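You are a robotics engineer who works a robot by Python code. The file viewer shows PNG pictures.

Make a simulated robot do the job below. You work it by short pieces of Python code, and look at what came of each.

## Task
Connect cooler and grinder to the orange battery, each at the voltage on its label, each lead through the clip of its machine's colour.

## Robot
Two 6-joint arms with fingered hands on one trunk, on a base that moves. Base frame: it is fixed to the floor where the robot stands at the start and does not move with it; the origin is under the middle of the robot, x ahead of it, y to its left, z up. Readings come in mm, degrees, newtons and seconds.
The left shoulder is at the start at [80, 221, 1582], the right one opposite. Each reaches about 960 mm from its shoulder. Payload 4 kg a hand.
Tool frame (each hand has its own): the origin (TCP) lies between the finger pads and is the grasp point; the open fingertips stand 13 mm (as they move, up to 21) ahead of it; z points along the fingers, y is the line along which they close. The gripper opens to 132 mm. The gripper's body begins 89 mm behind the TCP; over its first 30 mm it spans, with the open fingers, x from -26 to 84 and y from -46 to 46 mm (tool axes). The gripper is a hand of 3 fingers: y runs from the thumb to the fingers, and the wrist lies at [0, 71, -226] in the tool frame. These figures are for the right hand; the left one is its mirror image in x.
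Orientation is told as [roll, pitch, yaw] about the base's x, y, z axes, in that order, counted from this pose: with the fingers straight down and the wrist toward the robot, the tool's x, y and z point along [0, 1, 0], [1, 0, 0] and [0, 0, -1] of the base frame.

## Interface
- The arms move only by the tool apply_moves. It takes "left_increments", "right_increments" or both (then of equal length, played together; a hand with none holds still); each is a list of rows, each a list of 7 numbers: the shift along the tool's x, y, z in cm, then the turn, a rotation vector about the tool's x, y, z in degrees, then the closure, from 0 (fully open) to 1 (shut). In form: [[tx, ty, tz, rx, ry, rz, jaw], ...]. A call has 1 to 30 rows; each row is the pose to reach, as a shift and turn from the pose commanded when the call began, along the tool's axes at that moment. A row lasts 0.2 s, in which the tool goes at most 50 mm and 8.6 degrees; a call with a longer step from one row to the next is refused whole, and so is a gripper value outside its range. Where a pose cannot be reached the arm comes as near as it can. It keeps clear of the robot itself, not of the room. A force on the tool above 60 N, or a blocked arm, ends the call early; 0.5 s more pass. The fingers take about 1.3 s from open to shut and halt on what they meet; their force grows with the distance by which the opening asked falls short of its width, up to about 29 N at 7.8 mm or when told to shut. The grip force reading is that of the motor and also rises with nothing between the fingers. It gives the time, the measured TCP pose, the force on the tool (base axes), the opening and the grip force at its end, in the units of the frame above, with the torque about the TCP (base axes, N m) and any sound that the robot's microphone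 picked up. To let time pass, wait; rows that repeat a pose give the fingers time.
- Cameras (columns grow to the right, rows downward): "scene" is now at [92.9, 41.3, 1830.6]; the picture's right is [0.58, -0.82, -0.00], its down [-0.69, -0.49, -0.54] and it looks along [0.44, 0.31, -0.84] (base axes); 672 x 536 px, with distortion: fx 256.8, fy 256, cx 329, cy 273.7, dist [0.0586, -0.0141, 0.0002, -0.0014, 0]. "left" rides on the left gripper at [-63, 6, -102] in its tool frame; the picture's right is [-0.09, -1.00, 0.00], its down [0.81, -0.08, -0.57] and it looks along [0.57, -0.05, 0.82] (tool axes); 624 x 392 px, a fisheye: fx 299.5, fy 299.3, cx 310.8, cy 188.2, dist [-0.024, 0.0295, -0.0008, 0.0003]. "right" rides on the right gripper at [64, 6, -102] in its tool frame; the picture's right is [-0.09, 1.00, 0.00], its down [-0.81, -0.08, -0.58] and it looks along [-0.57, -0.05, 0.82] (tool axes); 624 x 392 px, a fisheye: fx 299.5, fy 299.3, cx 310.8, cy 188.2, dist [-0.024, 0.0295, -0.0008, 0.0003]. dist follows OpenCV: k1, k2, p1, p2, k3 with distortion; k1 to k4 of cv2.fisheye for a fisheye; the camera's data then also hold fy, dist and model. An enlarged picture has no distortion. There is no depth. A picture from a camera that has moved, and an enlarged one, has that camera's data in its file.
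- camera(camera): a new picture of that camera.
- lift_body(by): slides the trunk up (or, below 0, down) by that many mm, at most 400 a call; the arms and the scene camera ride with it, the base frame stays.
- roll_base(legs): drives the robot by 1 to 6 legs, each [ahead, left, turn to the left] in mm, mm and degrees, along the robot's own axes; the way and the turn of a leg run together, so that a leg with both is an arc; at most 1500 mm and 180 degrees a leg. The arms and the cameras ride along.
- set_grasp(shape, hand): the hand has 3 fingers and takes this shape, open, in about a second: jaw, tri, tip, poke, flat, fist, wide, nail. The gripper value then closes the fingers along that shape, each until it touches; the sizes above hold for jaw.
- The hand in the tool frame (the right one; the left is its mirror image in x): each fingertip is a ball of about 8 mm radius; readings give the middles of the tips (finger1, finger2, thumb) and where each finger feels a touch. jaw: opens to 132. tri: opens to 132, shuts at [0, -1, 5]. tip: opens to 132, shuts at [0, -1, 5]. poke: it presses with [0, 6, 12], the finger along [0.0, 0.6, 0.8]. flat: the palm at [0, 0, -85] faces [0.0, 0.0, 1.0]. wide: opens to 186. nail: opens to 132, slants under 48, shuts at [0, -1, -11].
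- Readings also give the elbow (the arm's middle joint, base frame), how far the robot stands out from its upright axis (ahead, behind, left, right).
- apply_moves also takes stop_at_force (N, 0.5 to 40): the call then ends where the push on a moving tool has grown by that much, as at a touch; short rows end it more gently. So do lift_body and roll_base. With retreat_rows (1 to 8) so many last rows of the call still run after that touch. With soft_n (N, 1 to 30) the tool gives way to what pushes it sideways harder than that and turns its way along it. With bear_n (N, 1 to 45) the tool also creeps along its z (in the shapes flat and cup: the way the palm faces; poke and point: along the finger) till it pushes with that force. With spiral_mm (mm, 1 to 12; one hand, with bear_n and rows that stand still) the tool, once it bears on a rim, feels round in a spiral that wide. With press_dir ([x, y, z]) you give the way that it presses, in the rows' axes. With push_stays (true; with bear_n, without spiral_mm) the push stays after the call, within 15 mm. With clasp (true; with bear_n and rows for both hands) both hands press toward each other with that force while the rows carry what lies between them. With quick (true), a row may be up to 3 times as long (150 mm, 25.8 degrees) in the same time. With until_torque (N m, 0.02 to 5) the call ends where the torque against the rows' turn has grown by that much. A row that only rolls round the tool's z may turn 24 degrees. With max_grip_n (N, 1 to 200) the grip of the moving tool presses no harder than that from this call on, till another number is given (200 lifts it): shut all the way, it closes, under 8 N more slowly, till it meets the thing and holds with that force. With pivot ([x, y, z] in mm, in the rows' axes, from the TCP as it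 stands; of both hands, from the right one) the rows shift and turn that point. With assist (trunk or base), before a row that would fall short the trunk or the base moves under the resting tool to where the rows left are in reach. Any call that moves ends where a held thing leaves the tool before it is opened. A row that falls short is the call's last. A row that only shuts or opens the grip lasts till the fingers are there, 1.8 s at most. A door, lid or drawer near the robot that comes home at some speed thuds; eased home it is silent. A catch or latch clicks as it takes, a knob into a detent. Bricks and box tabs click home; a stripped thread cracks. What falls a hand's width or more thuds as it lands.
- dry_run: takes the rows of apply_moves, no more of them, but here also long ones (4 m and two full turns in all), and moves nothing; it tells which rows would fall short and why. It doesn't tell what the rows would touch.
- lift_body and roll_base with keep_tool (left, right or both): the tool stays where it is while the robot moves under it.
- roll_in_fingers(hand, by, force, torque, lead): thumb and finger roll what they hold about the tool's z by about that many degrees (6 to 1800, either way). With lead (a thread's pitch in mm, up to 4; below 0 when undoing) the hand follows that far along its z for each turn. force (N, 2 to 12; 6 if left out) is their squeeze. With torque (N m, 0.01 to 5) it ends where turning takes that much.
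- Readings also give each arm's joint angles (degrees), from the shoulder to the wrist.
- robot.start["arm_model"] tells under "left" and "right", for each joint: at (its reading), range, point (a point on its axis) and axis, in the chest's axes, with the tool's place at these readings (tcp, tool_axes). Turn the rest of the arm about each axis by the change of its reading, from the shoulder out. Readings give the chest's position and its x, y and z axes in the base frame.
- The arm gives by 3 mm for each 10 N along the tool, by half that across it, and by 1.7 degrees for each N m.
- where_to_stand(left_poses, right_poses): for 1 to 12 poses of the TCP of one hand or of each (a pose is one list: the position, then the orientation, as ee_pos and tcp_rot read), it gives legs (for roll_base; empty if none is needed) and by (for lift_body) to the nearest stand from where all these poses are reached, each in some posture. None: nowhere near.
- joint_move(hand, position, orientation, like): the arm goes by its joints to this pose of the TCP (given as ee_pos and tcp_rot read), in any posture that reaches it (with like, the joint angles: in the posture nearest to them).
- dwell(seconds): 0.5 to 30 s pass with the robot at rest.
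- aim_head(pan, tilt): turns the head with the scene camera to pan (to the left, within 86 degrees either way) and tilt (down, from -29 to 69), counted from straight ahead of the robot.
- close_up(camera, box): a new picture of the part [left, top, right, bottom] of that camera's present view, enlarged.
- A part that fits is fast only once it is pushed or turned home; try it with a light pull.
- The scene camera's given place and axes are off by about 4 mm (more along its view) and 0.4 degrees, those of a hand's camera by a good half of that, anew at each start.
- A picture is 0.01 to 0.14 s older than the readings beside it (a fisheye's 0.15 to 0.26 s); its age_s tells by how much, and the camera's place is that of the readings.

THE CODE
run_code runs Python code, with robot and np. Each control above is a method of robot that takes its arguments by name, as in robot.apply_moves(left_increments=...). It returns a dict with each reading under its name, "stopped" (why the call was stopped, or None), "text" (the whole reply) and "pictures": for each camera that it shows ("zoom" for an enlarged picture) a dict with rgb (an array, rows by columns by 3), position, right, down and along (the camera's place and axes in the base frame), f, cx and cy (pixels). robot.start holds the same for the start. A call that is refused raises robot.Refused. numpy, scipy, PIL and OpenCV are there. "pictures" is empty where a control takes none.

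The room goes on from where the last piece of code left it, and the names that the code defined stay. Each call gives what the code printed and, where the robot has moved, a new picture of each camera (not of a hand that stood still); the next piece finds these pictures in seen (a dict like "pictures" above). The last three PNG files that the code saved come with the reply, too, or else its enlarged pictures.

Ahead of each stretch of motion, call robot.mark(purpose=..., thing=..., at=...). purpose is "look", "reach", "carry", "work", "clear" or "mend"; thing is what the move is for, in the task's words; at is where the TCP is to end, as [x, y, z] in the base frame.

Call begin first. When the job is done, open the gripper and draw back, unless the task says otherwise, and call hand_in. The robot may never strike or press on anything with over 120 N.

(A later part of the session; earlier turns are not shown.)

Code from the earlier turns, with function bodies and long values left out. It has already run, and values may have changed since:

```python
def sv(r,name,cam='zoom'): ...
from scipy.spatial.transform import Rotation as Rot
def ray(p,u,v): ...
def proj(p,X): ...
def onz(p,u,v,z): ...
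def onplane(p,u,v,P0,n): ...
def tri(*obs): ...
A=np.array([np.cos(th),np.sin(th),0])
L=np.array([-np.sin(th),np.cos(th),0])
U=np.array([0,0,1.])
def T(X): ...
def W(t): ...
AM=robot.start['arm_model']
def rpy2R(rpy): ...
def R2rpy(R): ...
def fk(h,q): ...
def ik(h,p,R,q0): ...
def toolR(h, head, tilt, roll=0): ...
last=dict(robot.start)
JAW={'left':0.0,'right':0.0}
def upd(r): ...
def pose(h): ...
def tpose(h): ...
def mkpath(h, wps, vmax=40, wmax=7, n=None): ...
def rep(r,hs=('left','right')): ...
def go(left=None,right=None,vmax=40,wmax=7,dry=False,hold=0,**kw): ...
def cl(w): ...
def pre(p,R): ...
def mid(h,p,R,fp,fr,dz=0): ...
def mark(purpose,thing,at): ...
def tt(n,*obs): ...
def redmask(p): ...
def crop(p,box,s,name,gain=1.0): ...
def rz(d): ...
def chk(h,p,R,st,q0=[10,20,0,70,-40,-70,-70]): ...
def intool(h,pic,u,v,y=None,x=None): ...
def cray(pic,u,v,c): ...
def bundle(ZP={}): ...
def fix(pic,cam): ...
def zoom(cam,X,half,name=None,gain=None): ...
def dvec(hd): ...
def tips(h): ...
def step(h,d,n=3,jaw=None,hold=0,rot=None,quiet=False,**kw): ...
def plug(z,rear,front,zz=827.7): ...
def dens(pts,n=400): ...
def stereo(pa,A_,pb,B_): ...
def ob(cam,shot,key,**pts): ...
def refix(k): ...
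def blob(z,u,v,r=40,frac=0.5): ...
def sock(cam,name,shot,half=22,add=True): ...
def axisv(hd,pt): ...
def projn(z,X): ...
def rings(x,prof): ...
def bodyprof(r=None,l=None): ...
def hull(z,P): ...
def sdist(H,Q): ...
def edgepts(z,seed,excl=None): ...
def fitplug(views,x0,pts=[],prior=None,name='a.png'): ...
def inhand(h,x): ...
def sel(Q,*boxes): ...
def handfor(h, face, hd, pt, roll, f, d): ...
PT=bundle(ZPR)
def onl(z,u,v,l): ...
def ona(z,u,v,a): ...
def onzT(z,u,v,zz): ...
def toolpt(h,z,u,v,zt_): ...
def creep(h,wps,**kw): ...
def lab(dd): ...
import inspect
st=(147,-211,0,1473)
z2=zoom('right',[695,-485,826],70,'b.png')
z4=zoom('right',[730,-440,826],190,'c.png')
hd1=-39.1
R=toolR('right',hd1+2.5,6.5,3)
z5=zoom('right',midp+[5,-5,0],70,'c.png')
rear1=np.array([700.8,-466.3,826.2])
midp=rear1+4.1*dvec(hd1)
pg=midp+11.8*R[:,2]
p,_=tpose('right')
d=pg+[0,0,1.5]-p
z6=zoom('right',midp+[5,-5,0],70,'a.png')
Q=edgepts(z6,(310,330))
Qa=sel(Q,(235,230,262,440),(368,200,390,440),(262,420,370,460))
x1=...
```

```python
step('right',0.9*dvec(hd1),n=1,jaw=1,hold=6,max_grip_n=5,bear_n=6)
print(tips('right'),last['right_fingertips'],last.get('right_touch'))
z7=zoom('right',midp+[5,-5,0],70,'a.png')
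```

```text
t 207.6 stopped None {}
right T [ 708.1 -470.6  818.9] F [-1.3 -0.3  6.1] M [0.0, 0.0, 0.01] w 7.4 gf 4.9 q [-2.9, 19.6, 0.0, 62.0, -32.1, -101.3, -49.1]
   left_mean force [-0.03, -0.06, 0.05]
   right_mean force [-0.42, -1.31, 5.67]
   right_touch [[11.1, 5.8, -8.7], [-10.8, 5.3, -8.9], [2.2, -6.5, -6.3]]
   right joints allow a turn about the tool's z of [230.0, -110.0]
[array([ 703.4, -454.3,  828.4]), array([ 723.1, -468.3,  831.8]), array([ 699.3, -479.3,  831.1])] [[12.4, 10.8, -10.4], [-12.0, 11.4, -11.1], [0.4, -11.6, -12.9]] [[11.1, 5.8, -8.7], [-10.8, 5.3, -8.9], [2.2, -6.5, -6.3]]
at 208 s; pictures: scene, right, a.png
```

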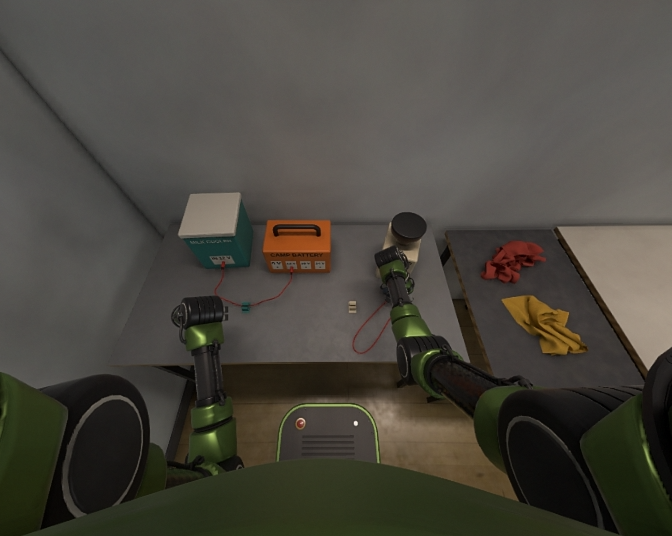

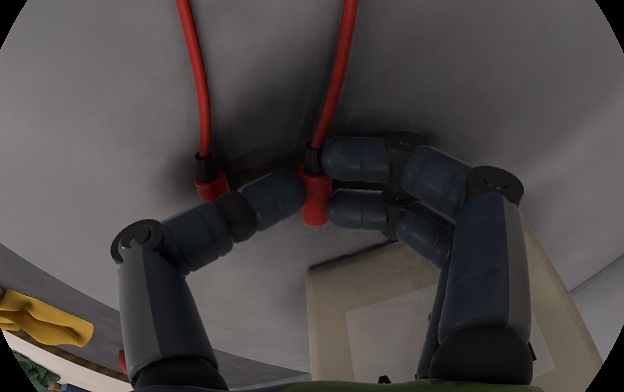

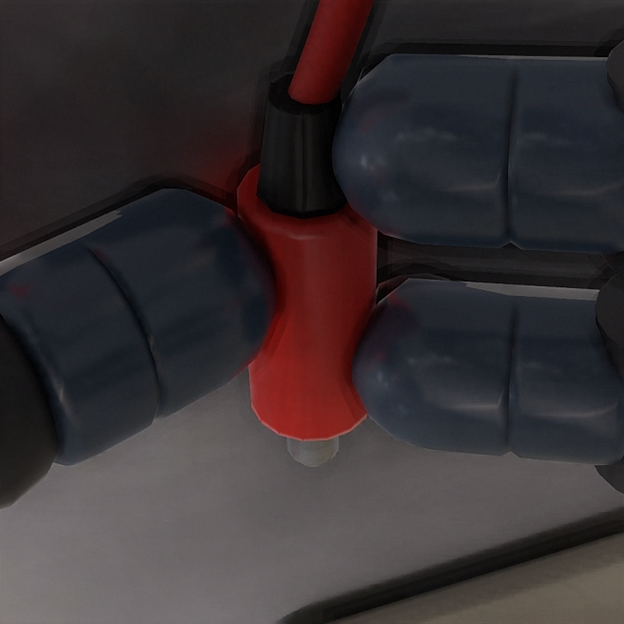

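```python
zc=zoom('scene',[660,-305,835],16,'a.png')
crop(z4,(360,95,500,225),5,'b.png',1.2)
zr=fix(robot.camera(camera='right')['pictures']['right'],'right');print(proj(zr,W([660,-305,835])))
print({k:np.round(v,1) for k,v in PT.items() if 'clip' in k or k[0] in 'bk'})
```

```text
[ 610.8 -161.6]
{'b12': array([808.9, -70.9, 870.8]), 'b19': array([ 808.4, -126.4,  871. ]), 'b24': array([ 808.4, -182.2,  870.9]), 'b9': array([808.9, -14.5, 871.2]), 'kFR': array([ 668.3, -316.6,  847. ]), 'kNL': array([ 634.6, -290.9,  821.4]), 'kNR': array([ 634.4, -318.7,  821.3])}
at 208 s; pictures: a.png, b.png
```

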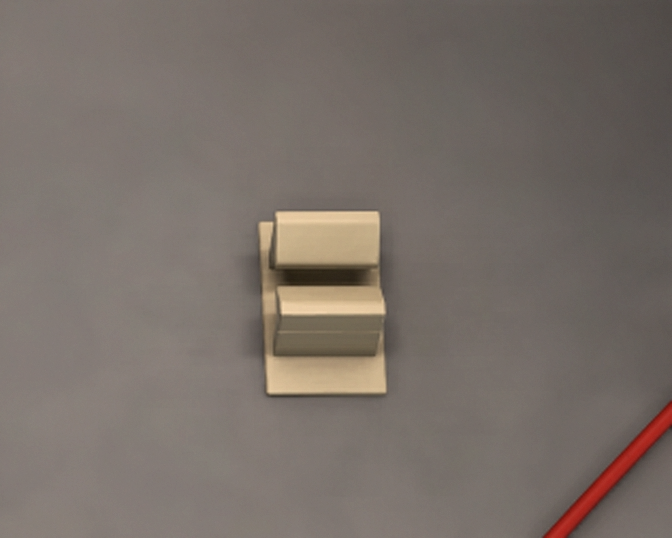

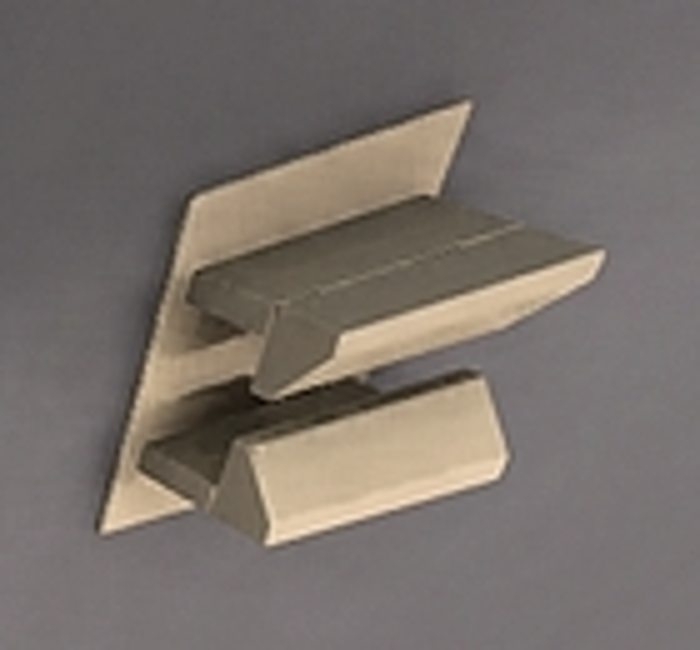

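```python
c4=lambda u,v:(z4,360+u/5-0.4,95+v/5-0.4)
print('plate NL',onzT(zc,267,394,821.3),onzT(*c4(472,99),821.3))
print('plate NR',onzT(zc,386,393,821.3),onzT(*c4(190,197),821.3))
print('plate FL',onzT(zc,260,222,821.3),'FR',onzT(*c4(98,533),821.3))
tt('NL',(zc,267,394),c4(472,99));tt('NR',(zc,386,393),c4(190,197))
tt('near ridge outer R',(zc,385,314),c4(340,333));tt('near ridge outer L',(zc,280,315),c4(606,250))
tt('far ridge outer R',(zc,379,211),c4(268,546));tt('far ridge outer L',(zc,277,212),c4(504,477))
print('near ridge top R/L',onzT(zc,384,303,847),onzT(zc,281,303,847),'far',onzT(zc,379,221,847),onzT(zc,277,222,847))
```

```text
plate NL [ 634.8 -290.6  821.3] [ 635.3 -293.3  821.3]
plate NR [ 634.9 -318.1  821.3] [ 635.2 -321.5  821.3]
plate FL [ 678.5 -291.   821.3] FR [ 679.  -321.6  821.3]
NL [ 636.3 -290.9  818.5] [0.3, 0.3]
NR [ 636.9 -318.6  817.4] [0.3, 0.3]
near ridge outer R [ 645.8 -316.8  842.4] [0.5, 0.5]
near ridge outer L [ 645.5 -292.7  843.1] [0.6, 0.6]
far ridge outer R [ 671.4 -317.   843.4] [0.7, 0.7]
far ridge outer L [ 670.9 -293.3  844.2] [0.7, 0.7]
near ridge top R/L [ 645.9 -316.1  847. ] [ 646.  -292.6  847. ] far [ 666.4 -316.2  847. ] [ 666.3 -292.7  847. ]
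at 208 s; pictures: none, as the robot has not moved
```

```python
p,R0=tpose('right')
Rr=toolR('right',93,8,-4)
print(chk('right',[646,-308,845],Rr,st,q0=[10,20,0,70,-40,-90,-160]))
mark('carry',"grinder's lead, battery plug, to the beige clip",[646,-309,853])
step('right',[-1,1,13],n=2)
if last['right_width']>5:
    w1=[([694,-457,836],toolR('right',-30,6.5,3),None),([672,-425,837],toolR('right',0,7,1.5),None),([656,-392,840],toolR('right',40,7.5,-1),None),([648,-362,848],toolR('right',78,8,-3),None),([646,-342,853],Rr,None)]
    print(mkpath('right',w1,20,6.5))
    go(right=w1,vmax=20,wmax=6.5,dry=True)
print(last['right_touch'])
```

```text
(array([ -14.8,   -5.3,    0. ,   95.8,   -3. ,  -46.2, -164.3]), np.float64(0.0), 8, array([ 226.5, -431.5, 1096.4]), array([ 557.6, -343.8, 1063. ]))
t 208.4 stopped None {}
right T [ 706.9 -470.3  828.2] F [ 0.1 -0.6 -0.3] M [-0.01, -0.01, -0.01] w 6.7 gf 5.6 q [-3.0, 19.0, 0.0, 64.7, -32.3, -103.0, -50.2]
   right_touch [[11.7, 4.7, -8.7], [-11.5, 4.7, -9.2], [0.4, -5.1, -9.7]]
   right joints allow a turn about the tool's z of [230.0, -110.0]
34
Traceback (most recent call last):
  File "code129", line 9, in <module>
    go(right=w1,vmax=20,wmax=6.5,dry=True)
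    ~~^^^^^^^^^^^^^^^^^^^^^^^^^^^^^^^^^^^^
  File "code8", line 44, in go
    print(n,robot.dry_run(**rows)['text']);return
            ~~~~~~~~~~~~~^^^^^^^^
Refused: the rows must be a list of 1 to 30 entries
at 208 s; pictures: scene, right
```

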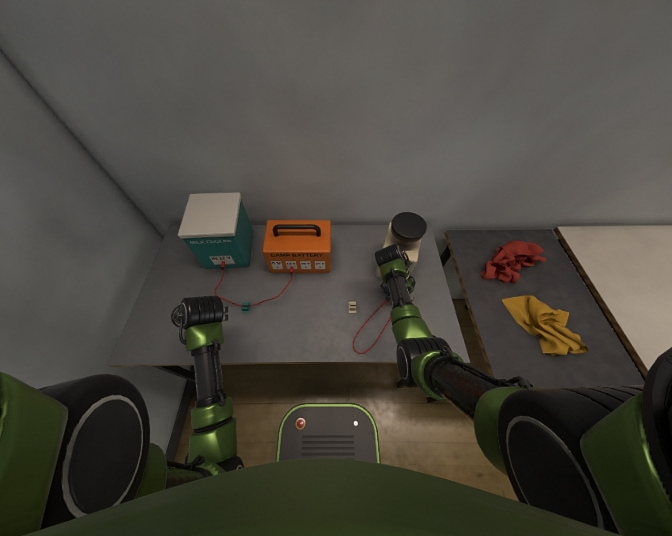

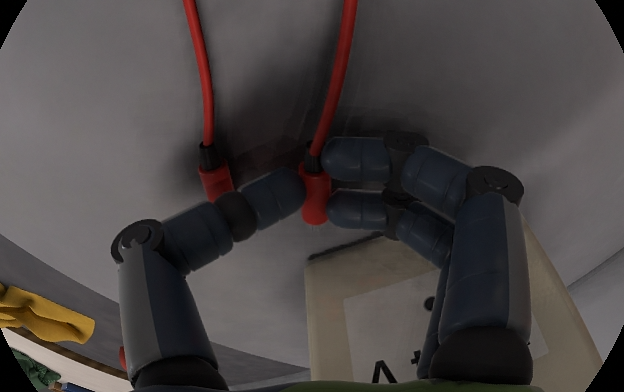

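```python
p,R0=tpose('right')
z8=zoom('right',p+[3,-3,8],70,'a.png')
w1=[([694,-457,834],toolR('right',-28,6.5,3),None),([672,-425,837],toolR('right',2,7,1.5),None),([656,-392,840],toolR('right',40,7.5,-1),None),([648,-364,848],toolR('right',76,8,-3),None),([646,-345,853],Rr,None)]
go(right=w1,vmax=22,wmax=6.5,dry=True)
```

```text
Traceback (most recent call last):
  File "code130", line 4, in <module>
    go(right=w1,vmax=22,wmax=6.5,dry=True)
    ~~^^^^^^^^^^^^^^^^^^^^^^^^^^^^^^^^^^^^
  File "code8", line 44, in go
    print(n,robot.dry_run(**rows)['text']);return
            ~~~~~~~~~~~~~^^^^^^^^
Refused: the rows must be a list of 1 to 30 entries
at 208 s; pictures: a.png
```

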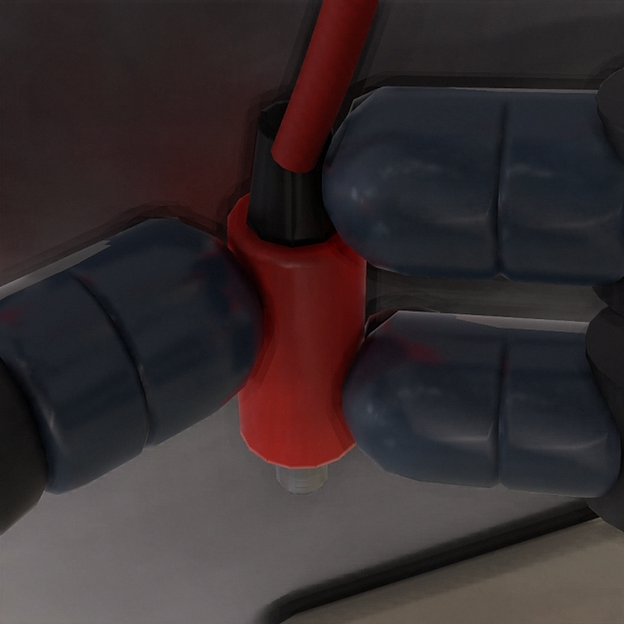

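```python
for vm,wm in ((22,7),(25,7),(25,7.3),(28,7.3)):
    print(vm,wm,mkpath('right',w1,vm,wm))
print(tpose('right')[0])
rows=mkpath('right',w1,25,7,28)
rs=np.array(rows);print(np.abs(np.diff(rs[:,3:6],axis=0)).max(), np.linalg.norm(np.diff(rs[:,:3],axis=0),axis=1).max())
print(robot.dry_run(right_increments=rows)['text'])
```

```text
22 7 40
25 7 40
25 7.3 38
28 7.3 38
[ 706.9 -470.3  828.2]
8.963508008523448 1.4137933825404498
right hand would fall short: row 16, 17, 18, 19, 20, 21, 22, 23, 24 (row 16: the arm is stretched; short by 8.0 mm and 4.0 degrees; another posture of the arm reaches the last pose; with assist the robot looks for a place from which the rows are in reach)
right fingertips at the last pose, as now bent (base frame): [[942.0, 90.0, 870.0], [964.0, 97.0, 872.0], [960.0, 72.0, 870.0]]
at 208 s; pictures: scene
```

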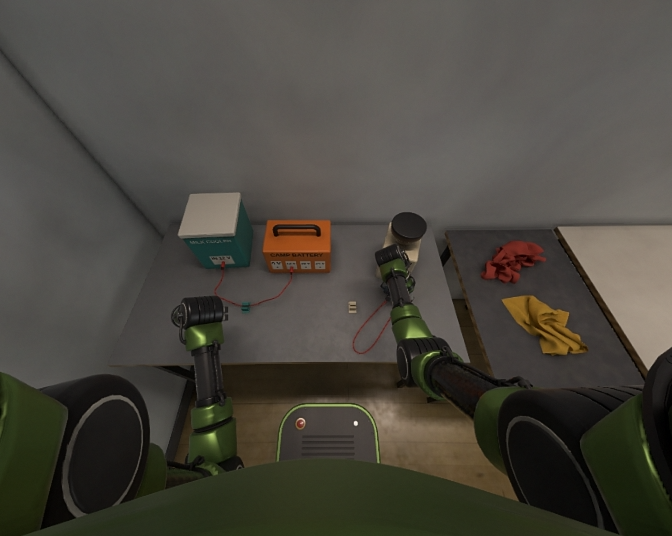

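```python
p,R0=tpose('right');print(np.round(R0,2))
Rs=[R0]+[w[1] for w in w1]
for a_,b_ in zip(Rs[:-1],Rs[1:]): print(np.round(b_,2).tolist(),Rot.from_matrix(b_@a_.T).as_rotvec(degrees=True))
print(U,A,L)
```

```text
[[-0.3 -0.9  0.2]
 [-0.9  0.3  0.2]
 [-0.2 -0.1 -1. ]]
[[-0.87, 0.47, 0.12], [0.47, 0.88, -0.01], [-0.11, 0.05, -0.99]] [  8.2  11.6 -98.1]
[[-0.99, -0.03, 0.12], [-0.03, 1.0, 0.03], [-0.12, 0.03, -0.99]] [-1.6 -0.2 30. ]
[[-0.76, -0.64, 0.11], [-0.64, 0.77, 0.07], [-0.13, -0.02, -0.99]] [-2.2 -1.4 38. ]
[[-0.23, -0.97, 0.08], [-0.96, 0.24, 0.12], [-0.14, -0.05, -0.99]] [-0.6 -2.  36. ]
[[0.06, -1.0, 0.06], [-0.99, -0.05, 0.14], [-0.14, -0.07, -0.99]] [-0.1 -1.  17. ]
[0. 0. 1.] [0.8 0.6 0. ] [-0.6  0.8  0. ]
at 208 s; pictures: none, as the robot has not moved
```

```python
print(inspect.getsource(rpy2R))
R0=np.array([[0,1,0],[1,0,0],[0,0,-1.]]).T
pc,Rc=tpose('right');print(pc,np.round(Rc,2),Rot.from_matrix(R@Rc.T).as_rotvec(degrees=True))
import dis
used=set()
for n,f in list(globals().items()):
    if inspect.isfunction(f) and f.__globals__ is globals():
        stack=[f.__code__]
        while stack:
            c_=stack.pop()
            used|={i.argval for i in dis.get_instructions(c_) if i.opname=='LOAD_GLOBAL'}
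            stack+=[k for k in c_.co_consts if inspect.iscode(k)]
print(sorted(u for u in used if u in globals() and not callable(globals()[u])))
go(right=w1,vmax=22,wmax=6.5,dry=True)
```

```text
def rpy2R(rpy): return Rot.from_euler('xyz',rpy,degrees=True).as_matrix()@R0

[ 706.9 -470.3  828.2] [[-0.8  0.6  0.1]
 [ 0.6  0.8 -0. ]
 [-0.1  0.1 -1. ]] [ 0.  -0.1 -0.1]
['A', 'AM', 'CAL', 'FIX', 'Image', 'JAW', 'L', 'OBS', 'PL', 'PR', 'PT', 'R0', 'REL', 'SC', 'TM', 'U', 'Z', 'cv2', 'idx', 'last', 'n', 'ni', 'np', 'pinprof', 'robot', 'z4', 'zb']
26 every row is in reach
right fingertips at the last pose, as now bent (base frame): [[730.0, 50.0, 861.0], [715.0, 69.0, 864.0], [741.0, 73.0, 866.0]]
at 208 s; pictures: scene
```

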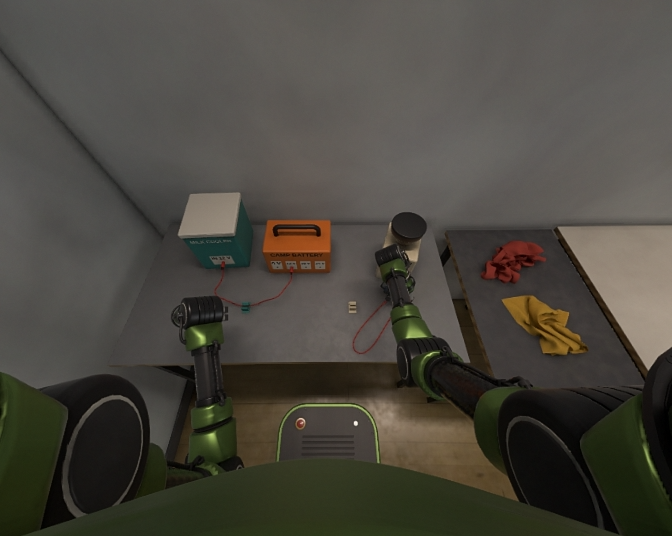

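```python
go(right=w1,vmax=22,wmax=6.5,hold=2)
print(last['right_touch'])
pc,Rc=tpose('right')
z9=zoom('right',[652,-318,845],85,'a.png')
z10=zoom('scene',[600,-390,826],90,'b.png')
```

```text
t 214.1 stopped None {}
right T [ 648.7 -345.4  852.7] F [-0.4 -0.4  0.5] M [-0.02, 0.0, 0.0] w 6.1 gf 5.2 q [-8.9, -6.6, 0.0, 98.7, 2.6, -47.3, -172.4]
   left_mean force [0.06, 0.12, -0.13]
   right_mean force [0.01, -0.13, -0.19]
   right_touch [[11.2, 3.9, -8.9], [-10.1, 4.7, -7.2], [-0.2, -5.3, -8.4]]
   right joints allow a turn about the tool's z of [120.0, 0.0]
[[11.2, 3.9, -8.9], [-10.1, 4.7, -7.2], [-0.2, -5.3, -8.4]]
at 214 s; pictures: scene, right, a.png, b.png
```

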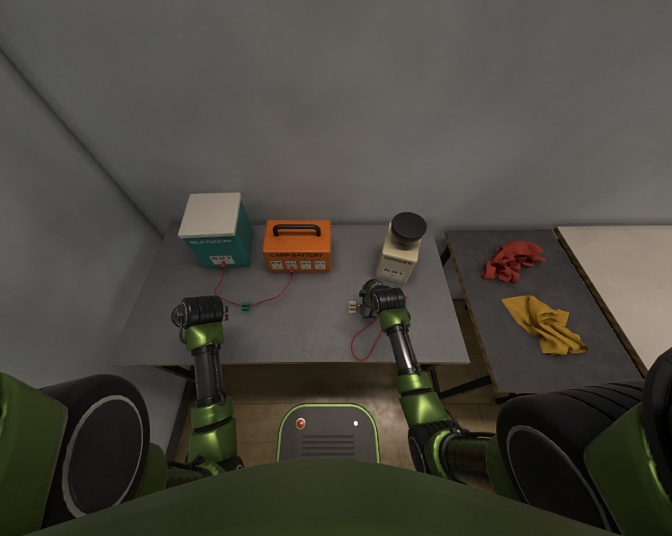

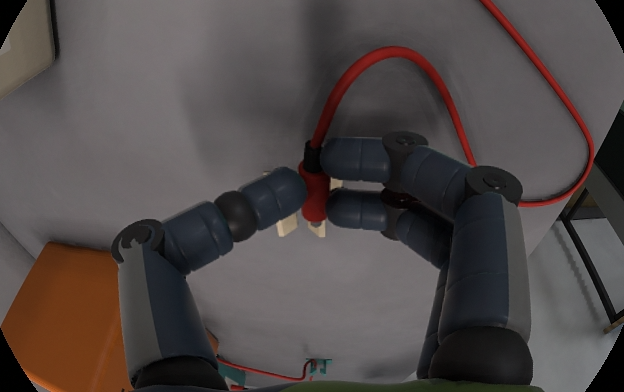

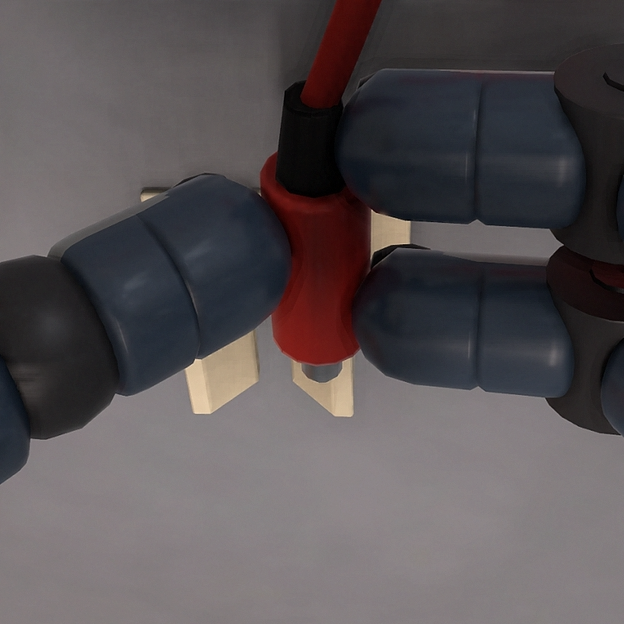

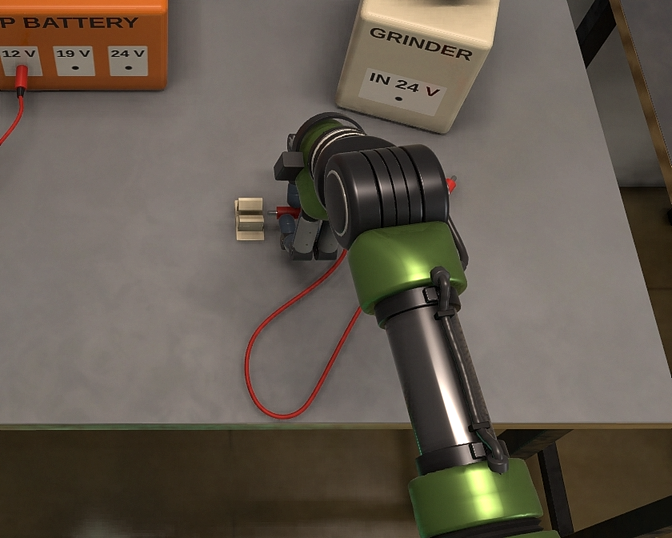

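```python
print('near top inner/outer',onzT(z9,334,416,847),onzT(z9,353,416,845),'far',onzT(z9,210,414,847),onzT(z9,194,413,845))
print('lips',onzT(z9,258,380,838),onzT(z9,293,380,838))
print('plate',onzT(z9,141,190,821.3),onzT(z9,410,222,821.3))
zs=zoom('scene',[650,-325,845],16,'b.png')
print(tips('right'))
Q=edgepts(z9,(320,280))
Qa=sel(Q,(268,325,365,368),(255,160,272,200),(360,200,376,260))
x1=fitplug([(z9,Qa)],[*(pc+Rc@[-22,0,-3.7]),90,0],name='a.png',prior=lambda x:[((Rc.T@(x[:3]-pc))[2]+3.5)/0.3]);inhand('right',x1)
```

```text
near top inner/outer [ 649.1 -294.5  847. ] [ 646.1 -292.   845. ] far [ 669.3 -294.4  847. ] [ 672.4 -291.9  845. ]
lips [ 662.4 -292.3  838. ] [ 656.4 -292.4  838. ]
plate [ 681.2 -320.1  821.3] [ 637.1 -313.5  821.3]
[array([ 638. , -359.7,  860.5]), array([ 635.9, -335.7,  864.5]), array([ 659.5, -347.1,  866.2])]
face [ 649.8 -326.4  857.9] head 89.9 pitch 2.2 rear [ 649.7 -353.1  856.9] cost 9.0
in tool: face [-19.5  -2.4  -2.5] rel tilt 5.8 yaw -3.1
   tip behind face 33.2 offset [-1.1 11.4 -4.6]
   tip behind face 9.1 offset [-1.5 13.3 -7.7]
   tip behind face 20.3 offset [ -0.3 -10.3  -8.4]
at 214 s; pictures: b.png, a.png
```

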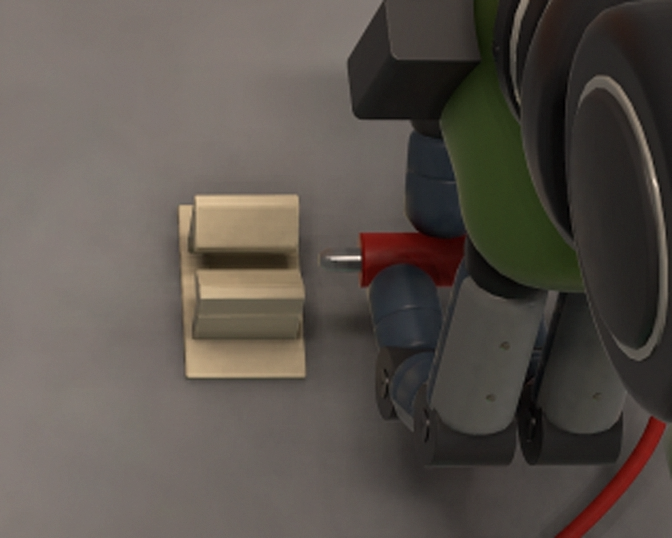

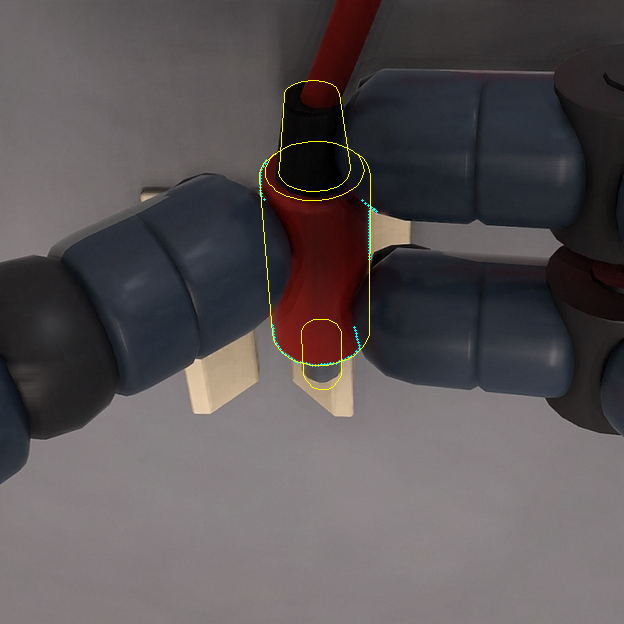

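```python
tt('pin tip',(zs,322,259),(z9,321,366));tt('face',(zs,361,259),(z9,317,334))
tt('ridge L inner',(zs,198,287),(z9,334,416));tt('ridge L outer',(zs,199,298),(z9,353,416));tt('far L inner',(zs,195,207),(z9,210,414))
print('scene: face',ona(zs,361,259,647.5),'ridge R',onzT(zs,303,287,847),'L',onzT(zs,198,287,847))
```

```text
pin tip [ 649.  -319.3  857. ] [1.0, 1.0]
face [ 648.8 -327.8  858.5] [1.5, 1.5]
ridge L inner [ 648.2 -292.1  844.4] [1.2, 1.2]
ridge L outer [ 645.2 -292.2  844.5] [1.0, 1.0]
far L inner [ 668.4 -292.4  844.8] [1.4, 1.4]
scene: face [ 647.5 -328.2  857.8] ridge R [ 645.6 -316.   847. ] L [ 645.8 -292.1  847. ]
at 214 s; pictures: none, as the robot has not moved
```

```python
print('rot err',Rot.from_matrix(Rr@Rc.T).as_rotvec(degrees=True))
creep('right',[[-0.2,5,0.3],[-0.5,14,0.5],[-0.9,25,0.5],[-1.2,34,0],[-1.3,39.3,-0.5],[-1.3,39.3,-0.5],[-1.3,39.3,-0.5]])
pc,Rc=tpose('right');print('rot err',Rot.from_matrix(Rr@Rc.T).as_rotvec(degrees=True),last['right_touch'],tips('right'))
z9=zoom('right',[652,-305,845],85,'a.png')
zs=zoom('scene',[650,-305,845],16,'b.png')
```

```text
rot err [0.2 0.  0.2]
t 215.6 stopped None {}
right T [ 646.7 -306.1  852.8] F [ 0.6 -0.3 -0.2] M [-0.02, -0.02, -0.03] w 6.1 gf 4.4 q [-15.4, -5.6, 0.0, 97.5, -3.7, -47.3, -163.5]
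   left_mean force [0.27, 0.02, 0.26]
   right_mean force [0.0, 0.45, 0.08]
   right_touch [[11.8, 4.2, -9.8], [-10.2, 5.4, -6.7], [-0.3, -5.2, -8.9]]
   right joints allow a turn about the tool's z of [120.0, 0.0]
rot err [0.2 0.  0.3] [[11.8, 4.2, -9.8], [-10.2, 5.4, -6.7], [-0.3, -5.2, -8.9]] [array([ 636. , -320.4,  860.6]), array([ 633.9, -296.3,  864.6]), array([ 657.4, -307.8,  866.3])]
at 216 s; pictures: scene, right, a.png, b.png
```

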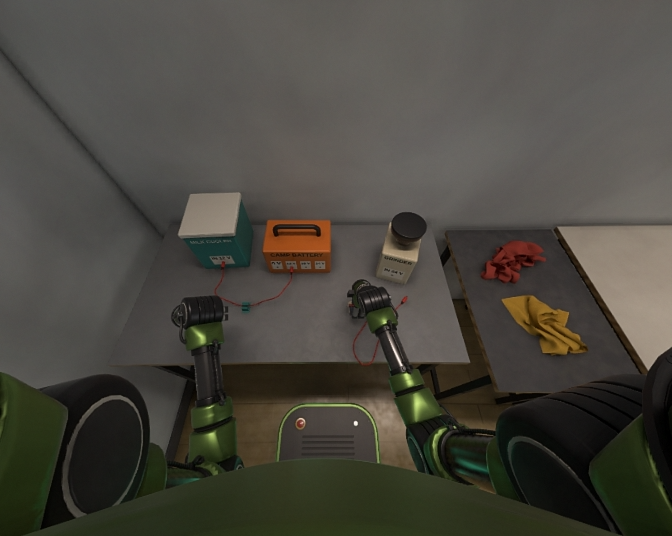

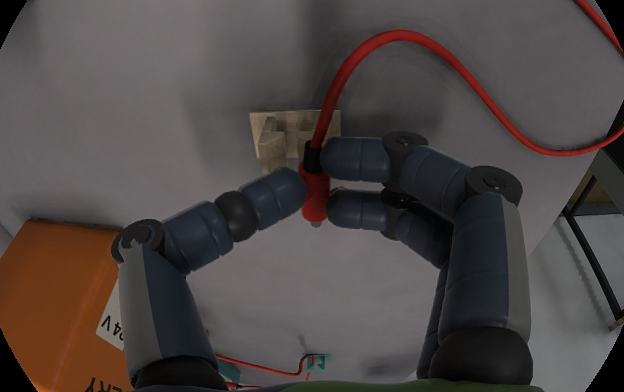

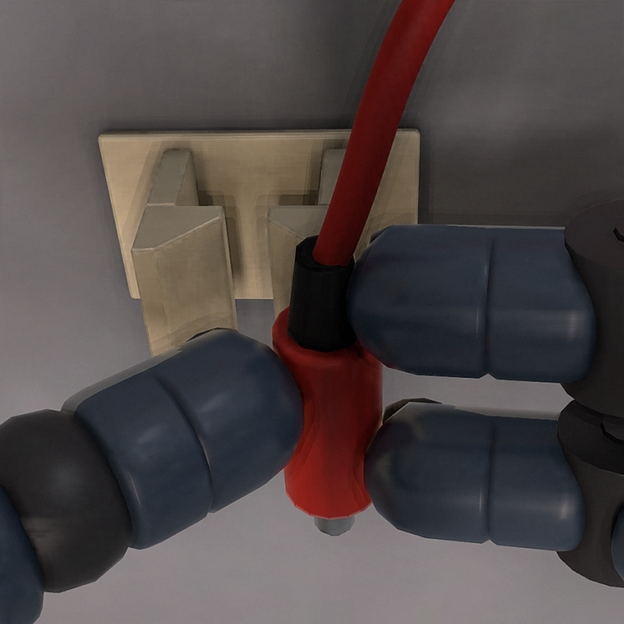

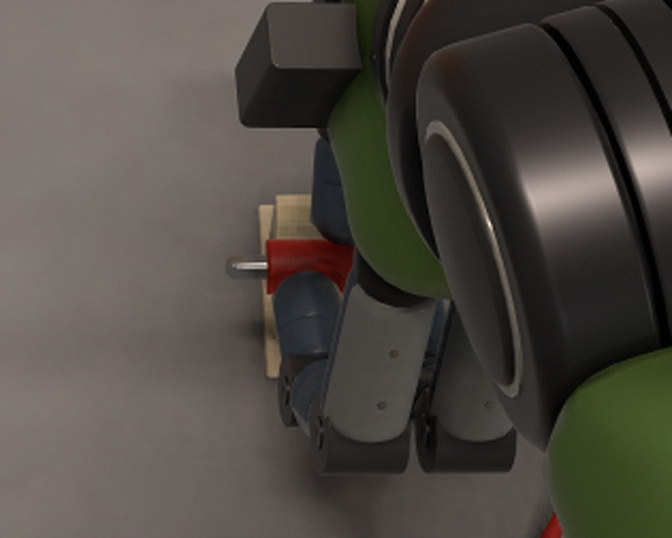

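```python
for nm,px in (('far lip',(223,207)),('near lip',(270,208)),('far lip up',(221,217)),('near lip up',(272,218)),('far apex',(156,250)),('far outer',(133,250))): print(nm,onl(z9,*px,-316.8))
print('plate',onzT(z9,99,134,821.3),onzT(z9,419,130,821.3))
print('plug',onzT(z9,326,340,857.5),onzT(z9,328,487,857.5),onzT(z9,334,515,857.5))
```

```text
far lip [ 663.1 -316.8  836.8]
near lip [ 657.1 -316.8  837.1]
far lip up [ 663.1 -316.8  839.1]
near lip up [ 656.6 -316.8  839.4]
far apex [ 670.1 -316.8  846.3]
far outer [ 672.9 -316.8  846.3]
plate [ 682.1 -318.8  821.3] [ 638.2 -318.9  821.3]
plug [ 649.2 -312.2  857.5] [ 649.8 -287.3  857.5] [ 649.2 -281.7  857.5]
at 216 s; pictures: none, as the robot has not moved
```

```python
mark('work',"grinder's lead, battery plug: seat it deeper in the fingers on the clip's ridge",[645.7,-307,840])
creep('right',[[-0.5,0,-2],[-0.9,0,-4.2],[-0.9,0,-5.3],[-0.9,0,-5.3]])
print(last['right_touch'],tips('right'))
z9=zoom('right',[652,-305,845],85,'a.png')
```

```text
t 216.6 stopped None {}
right T [ 645.7 -306.1  846.8] F [ 0.3 -0.9 -0.2] M [-0.02, -0.01, 0.02] w 6.1 gf 4.8 q [-15.4, -5.6, 0.0, 96.6, -3.7, -46.3, -163.4]
   right_touch [[11.2, 3.5, -9.9], [-9.2, 4.9, -6.9], [0.2, -5.1, -8.9]]
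   right joints allow a turn about the tool's z of [120.0, 0.0]
[[11.2, 3.5, -9.9], [-9.2, 4.9, -6.9], [0.2, -5.1, -8.9]] [array([ 635. , -320.3,  854.6]), array([ 633. , -296.3,  858.6]), array([ 656.5, -307.8,  860.3])]
at 217 s; pictures: scene, right, a.png
```

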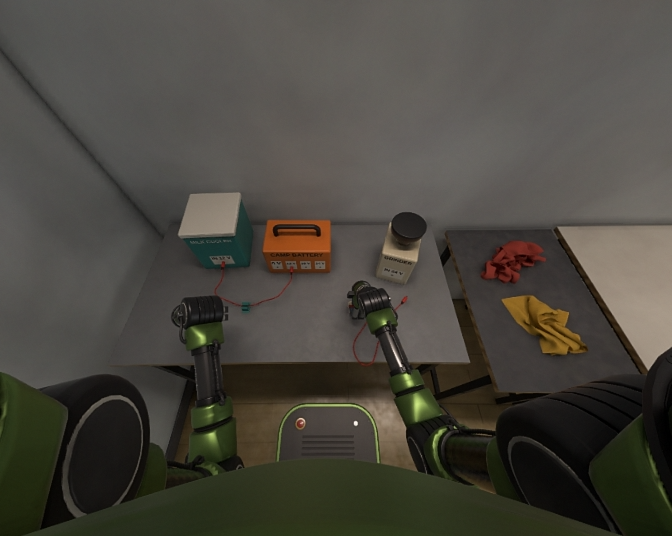

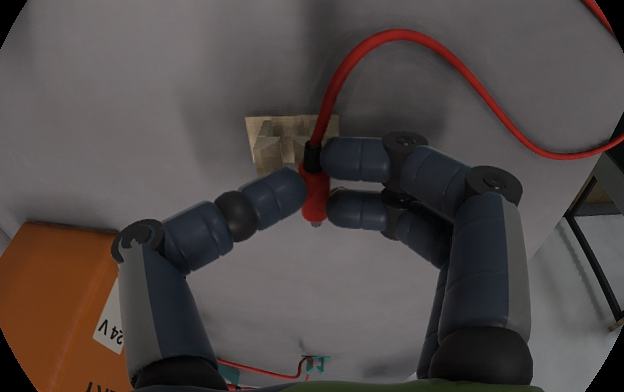

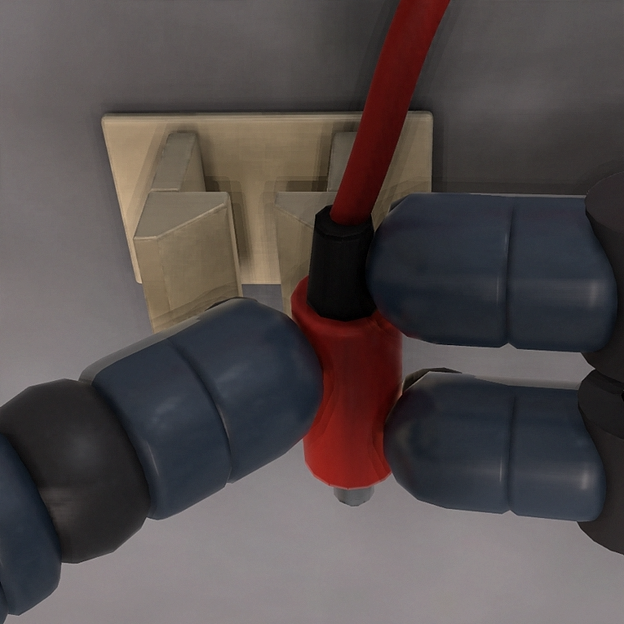

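```python
pc,Rc=tpose('right')
def rowsT(h,lst):
    _,Rh=tpose(h);return [[*map(float,Rh.T@np.array(v,float)/10),0,0,0,float(j)] for v,j in lst]
rows=rowsT('right',[([0,0,-1.5],1),([0,0,-2.6],1),([0,0,-3.4],cl(10)),([0,-0.3,-5],cl(10)),([0,-0.8,-6.5],cl(10)),([0,-1.2,-7.3],cl(10)),([0,-1.2,-7.3],cl(10)),([0,-1.2,-7.3],cl(10))])
r=upd(robot.apply_moves(right_increments=rows));JAW['right']=cl(10);rep(r,['right'])
print(tips('right'))
z9=zoom('right',[652,-305,845],85,'a.png')
zs=zoom('scene',[650,-305,845],16,'b.png')
```

```text
t 218.4 stopped None {}
right T [ 645.  -307.2  840. ] F [-0.4 -1.1  0.5] M [0.01, -0.03, 0.02] w 10.2 gf 0.0 q [-15.3, -5.6, 0.0, 95.6, -3.7, -45.2, -163.6]
   left_mean force [-0.22, -0.51, -0.04]
   right_mean force [-0.32, 0.23, 0.54]
   right_touch [None, [-10.6, 6.0, -11.7], [-0.7, -6.3, -12.1]]
   right joints allow a turn about the tool's z of [130.0, 0.0]
[array([ 632.1, -320.7,  847.1]), array([ 631.2, -296.9,  851.9]), array([ 658.1, -307.9,  852.4])]
at 218 s; pictures: scene, right, a.png, b.png
```

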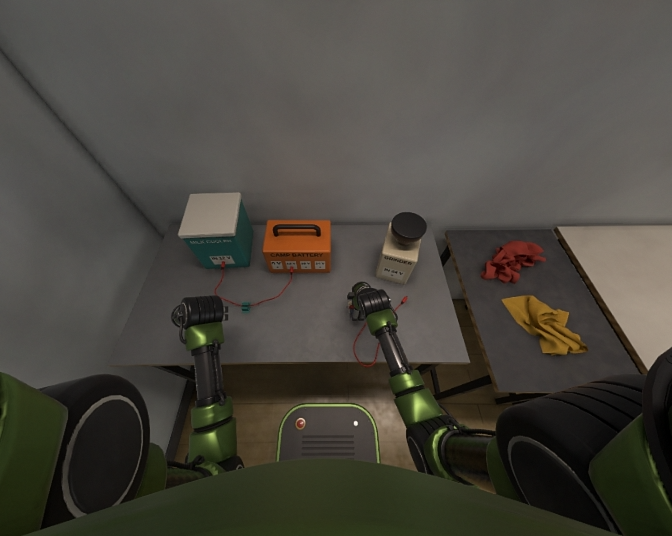

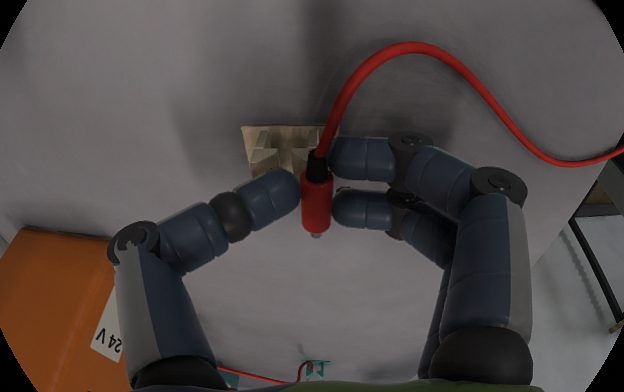

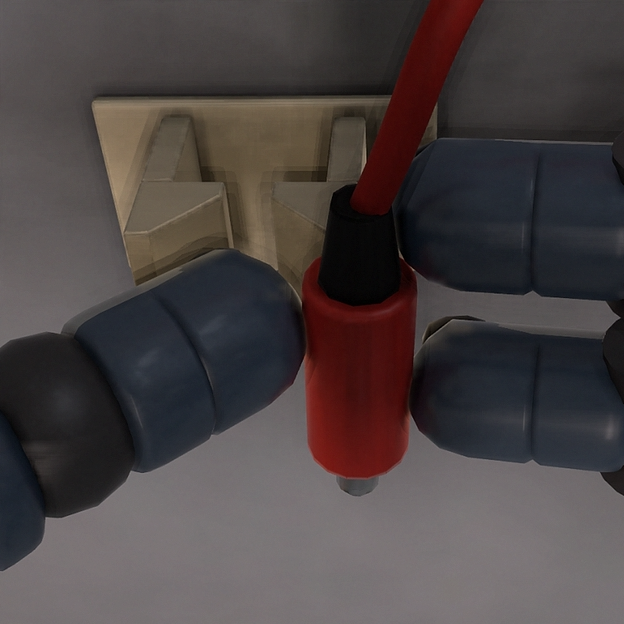

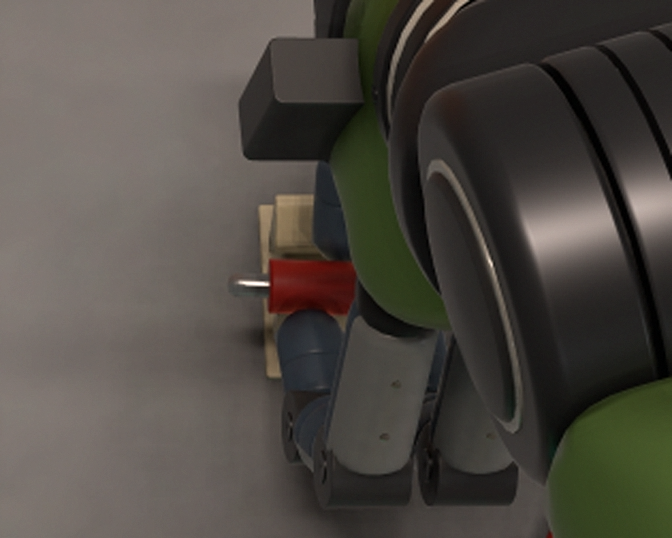

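```python
print('plug rear/front',onzT(z9,360,283,852.5),onzT(z9,357,442,852.5),'scene face',ona(zs,270,286,644.5))
step('right',[0,0,0],n=1,jaw=1,hold=4,max_grip_n=18)
print(tips('right'))
z9=zoom('right',[652,-305,845],85,'a.png')
```

```text
plug rear/front [ 645.9 -316.1  852.5] [ 647.  -290.   852.5] scene face [ 644.5 -289.8  850.4]
t 219.6 stopped None {}
right T [ 644.8 -307.2  839.8] F [-0.1 -0.9 -0.4] M [0.05, 0.02, -0.02] w 8.4 gf 17.7 q [-15.3, -5.7, 0.0, 95.5, -3.7, -45.2, -163.6]
   left_mean force [0.01, -0.21, -0.04]
   right_mean force [0.19, -0.04, 0.37]
   right_touch [[10.7, 5.1, -13.7], [-11.0, 6.2, -12.6], [0.1, -4.9, -13.5]]
   right joints allow a turn about the tool's z of [130.0, 0.0]
[array([ 634.7, -320.6,  848.2]), array([ 632.2, -297.4,  851.5]), array([ 655. , -308.4,  854.7])]
at 220 s; pictures: scene, a.png
```

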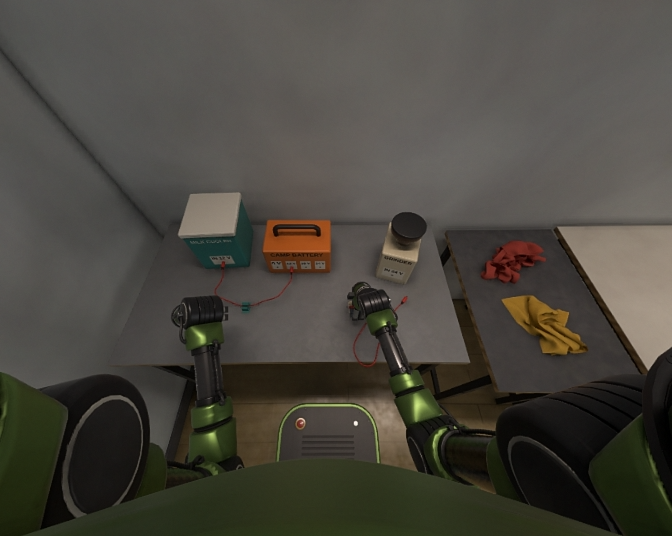

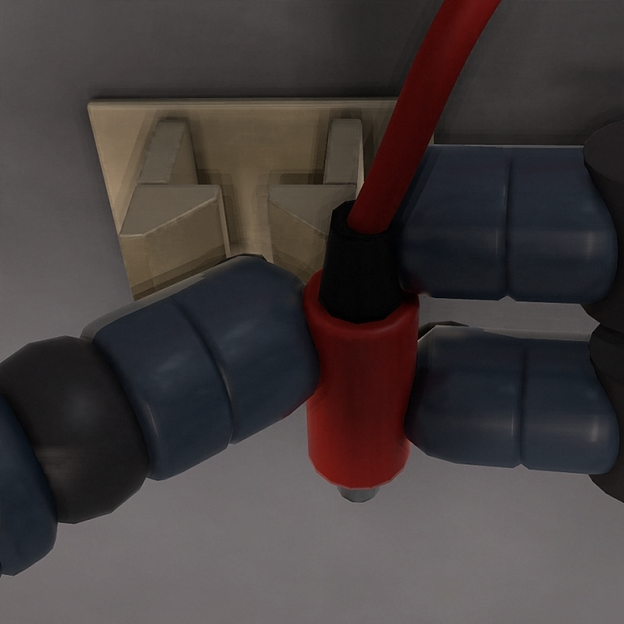

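```python
zs=zoom('scene',[650,-305,845],12,'b.png')
Q=edgepts(z9,(360,400))
Qa=sel(Q,(300,415,412,495),(300,270,320,315),(405,280,425,335))
pc,Rc=tpose('right')
x1=fitplug([(z9,Qa)],[646.5,-289,852.5,90,0],name='a.png');inhand('right',x1)
```

```text
face [ 646.8 -288.   852.4] head 87.8 pitch 1.8 rear [ 645.8 -314.7  851.5] cost 14.3
in tool: face [-20.6  -3.8  -9.6] rel tilt 6.3 yaw -5.0
   tip behind face 33.2 offset [-0.7 11.   2.5]
   tip behind face 9.9 offset [-1.3 14.2 -0.3]
   tip behind face 20.0 offset [ 0.5 -9.2 -2.5]
at 220 s; pictures: b.png, a.png
```

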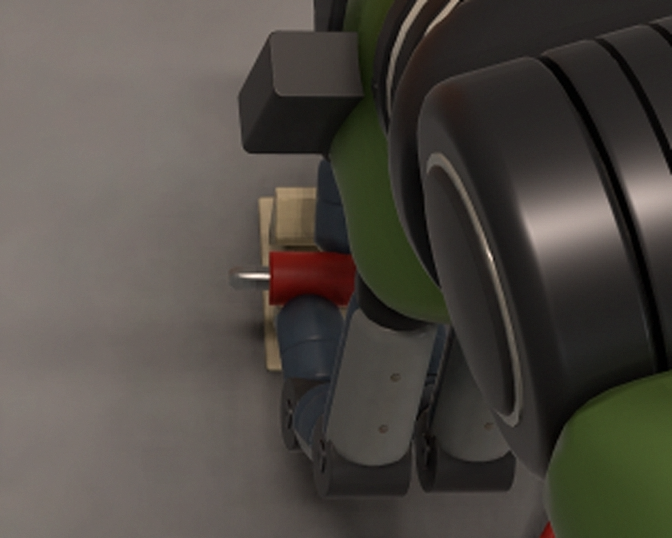

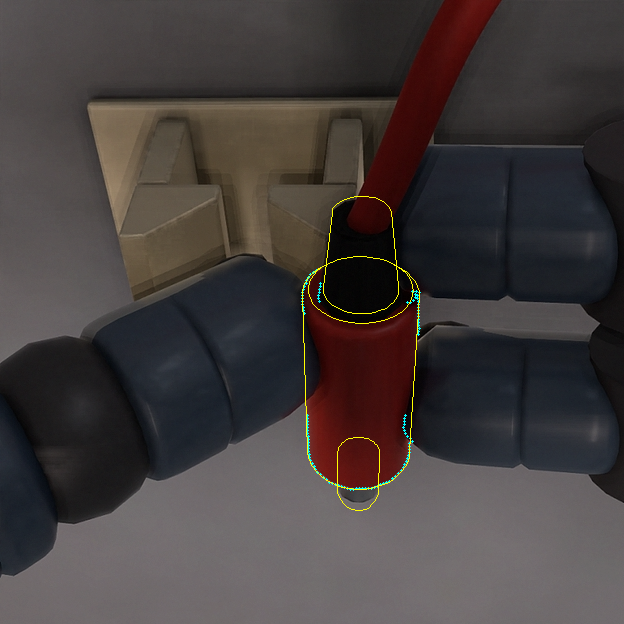

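```python
q0=[-15,-5,0,95,-4,-45,-160]
print(np.array(AM['right']['range']))
for hd in (93,100,106):
  for tl in (8,16,24,32):
    for ro in (-4,-12,4):
        q,e,m,el,wr=chk('right',[662,-266,845],toolR('right',hd,tl,ro),st,q0)
        print(hd,tl,ro,np.round(q),e,m)
```

```text
[[-107.  107.]
 [ -66.  124.]
 [   0.    0.]
 [   2.  147.]
 [-164.  164.]
 [-115.  115.]
 [-172.  172.]]
93 8 -4 [ -20.   -1.    0.   91.   -8.  -47. -157.] 0.0 15
93 8 -12 [ -22.   -5.    0.   93.  -15.  -37. -151.] 0.0 21
93 8 4 [ -19.    4.    0.   88.   -4.  -55. -159.] 0.0 13
93 16 -4 [ -16.   -2.    0.   91.    4.  -43. -164.] 0.0 8
93 16 -12 [ -17.   -6.    0.   93.    2.  -33. -163.] 0.0 9
93 16 4 [ -15.    2.    0.   88.    6.  -52. -164.] 0.0 8
93 24 -4 [ -11.   -3.    0.   90.   18.  -41. -172.] 0.7 0
93 24 -12 [ -13.   -6.    0.   92.   16.  -31. -172.] 5.7 0
93 24 4 [ -11.    2.    0.   87.   18.  -50. -169.] 0.0 3
93 32 -4 [  -9.   -3.    0.   89.   24.  -40. -172.] 15.0 0
93 32 -12 [ -12.   -7.    0.   92.   22.  -30. -172.] 22.5 0
93 32 4 [  -8.    1.    0.   86.   26.  -49. -172.] 6.6 0
100 8 -4 [ -19.   -1.    0.   91.    0.  -46. -169.] 0.0 3
100 8 -12 [ -19.   -5.    0.   93.   -2.  -36. -167.] 0.0 5
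100 8 4 [ -18.    4.    0.   87.    2.  -55. -169.] 0.0 3
100 16 -4 [ -15.   -1.    0.   91.   10.  -45. -172.] 7.1 0
100 16 -12 [ -16.   -5.    0.   93.    8.  -34. -172.] 9.5 0
100 16 4 [ -14.    3.    0.   87.   11.  -53. -172.] 4.1 0
100 24 -4 [ -13.   -2.    0.   90.   16.  -44. -172.] 20.2 0
100 24 -12 [ -15.   -6.    0.   92.   14.  -34. -172.] 25.5 0
100 24 4 [ -12.    3.    0.   87.   17.  -53. -172.] 14.3 0
100 32 -4 [ -11.   -2.    0.   89.   22.  -44. -172.] 33.6 0
100 32 -12 [ -13.   -6.    0.   92.   20.  -34. -172.] 41.6 0
100 32 4 [  -9.    3.    0.   86.   24.  -52. -172.] 24.9 0
106 8 -4 [ -19.   -1.    0.   91.    1.  -46. -172.] 11.9 0
106 8 -12 [ -20.   -5.    0.   93.    0.  -36. -172.] 11.5 0
106 8 4 [ -19.    4.    0.   87.    2.  -55. -172.] 11.9 0
106 16 -4 [ -17.   -1.    0.   91.    8.  -46. -172.] 24.5 0
106 16 -12 [ -18.   -5.    0.   93.    6.  -35. -172.] 27.1 0
106 16 4 [ -16.    4.    0.   87.    9.  -55. -172.] 21.4 0
106 24 -4 [ -14.   -1.    0.   90.   14.  -46. -172.] 37.2 0
106 24 -12 [ -16.   -5.    0.   93.   12.  -36. -172.] 42.7 0
106 24 4 [ -13.    4.    0.   86.   16.  -54. -172.] 31.1 0
106 32 -4 [ -12.   -0.    0.   89.   21.  -46. -172.] 49.8 0
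106 32 -12 [ -14.   -5.    0.   92.   19.  -37. -172.] 58.2 0
106 32 4 [ -10.    4.    0.   85.   22.  -55. -172.] 40.8 0
at 220 s; pictures: none, as the robot has not moved
```

```python
GF=np.array([-20,-3.8,-11.]);GD=np.array([-0.981,-0.087,0.174])
mark('work',"grinder's lead: lay the cord into the beige clip",[660,-264,823])
Rh=toolR('right',97,13,-4)
w2=[([645,-306,852],Rr,None),([654,-288,855],toolR('right',95,10,-4),None),([663,-266,852],Rh,None),([664,-264,843],Rh,None)]
go(right=w2,vmax=12,dry=True)
go(right=w2,vmax=12,hold=2)
z9=zoom('right',[655,-303,840],100,'a.png')
zs=zoom('scene',[620,-330,835],50,'b.png')
```

```text
8 every row is in reach
right fingertips at the last pose, as now bent (base frame): [[701.0, 128.0, 850.0], [685.0, 144.0, 856.0], [710.0, 149.0, 858.0]]
t 221.7 stopped None {}
right T [ 664.2 -264.   843.3] F [ 0.7 -1.1  0.9] M [-0.01, 0.02, 0.0] w 8.4 gf 18.5 q [-16.6, -1.3, 0.0, 90.9, 5.3, -43.7, -168.8]
   left_mean force [-0.36, 0.07, 0.04]
   right_mean force [0.25, -0.15, -0.24]
   right_touch [[10.8, 4.6, -13.6], [-10.7, 5.7, -11.7], [0.1, -5.3, -13.8]]
   right joints allow a turn about the tool's z of [140.0, 0.0]
at 222 s; pictures: scene, right, a.png, b.png
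```

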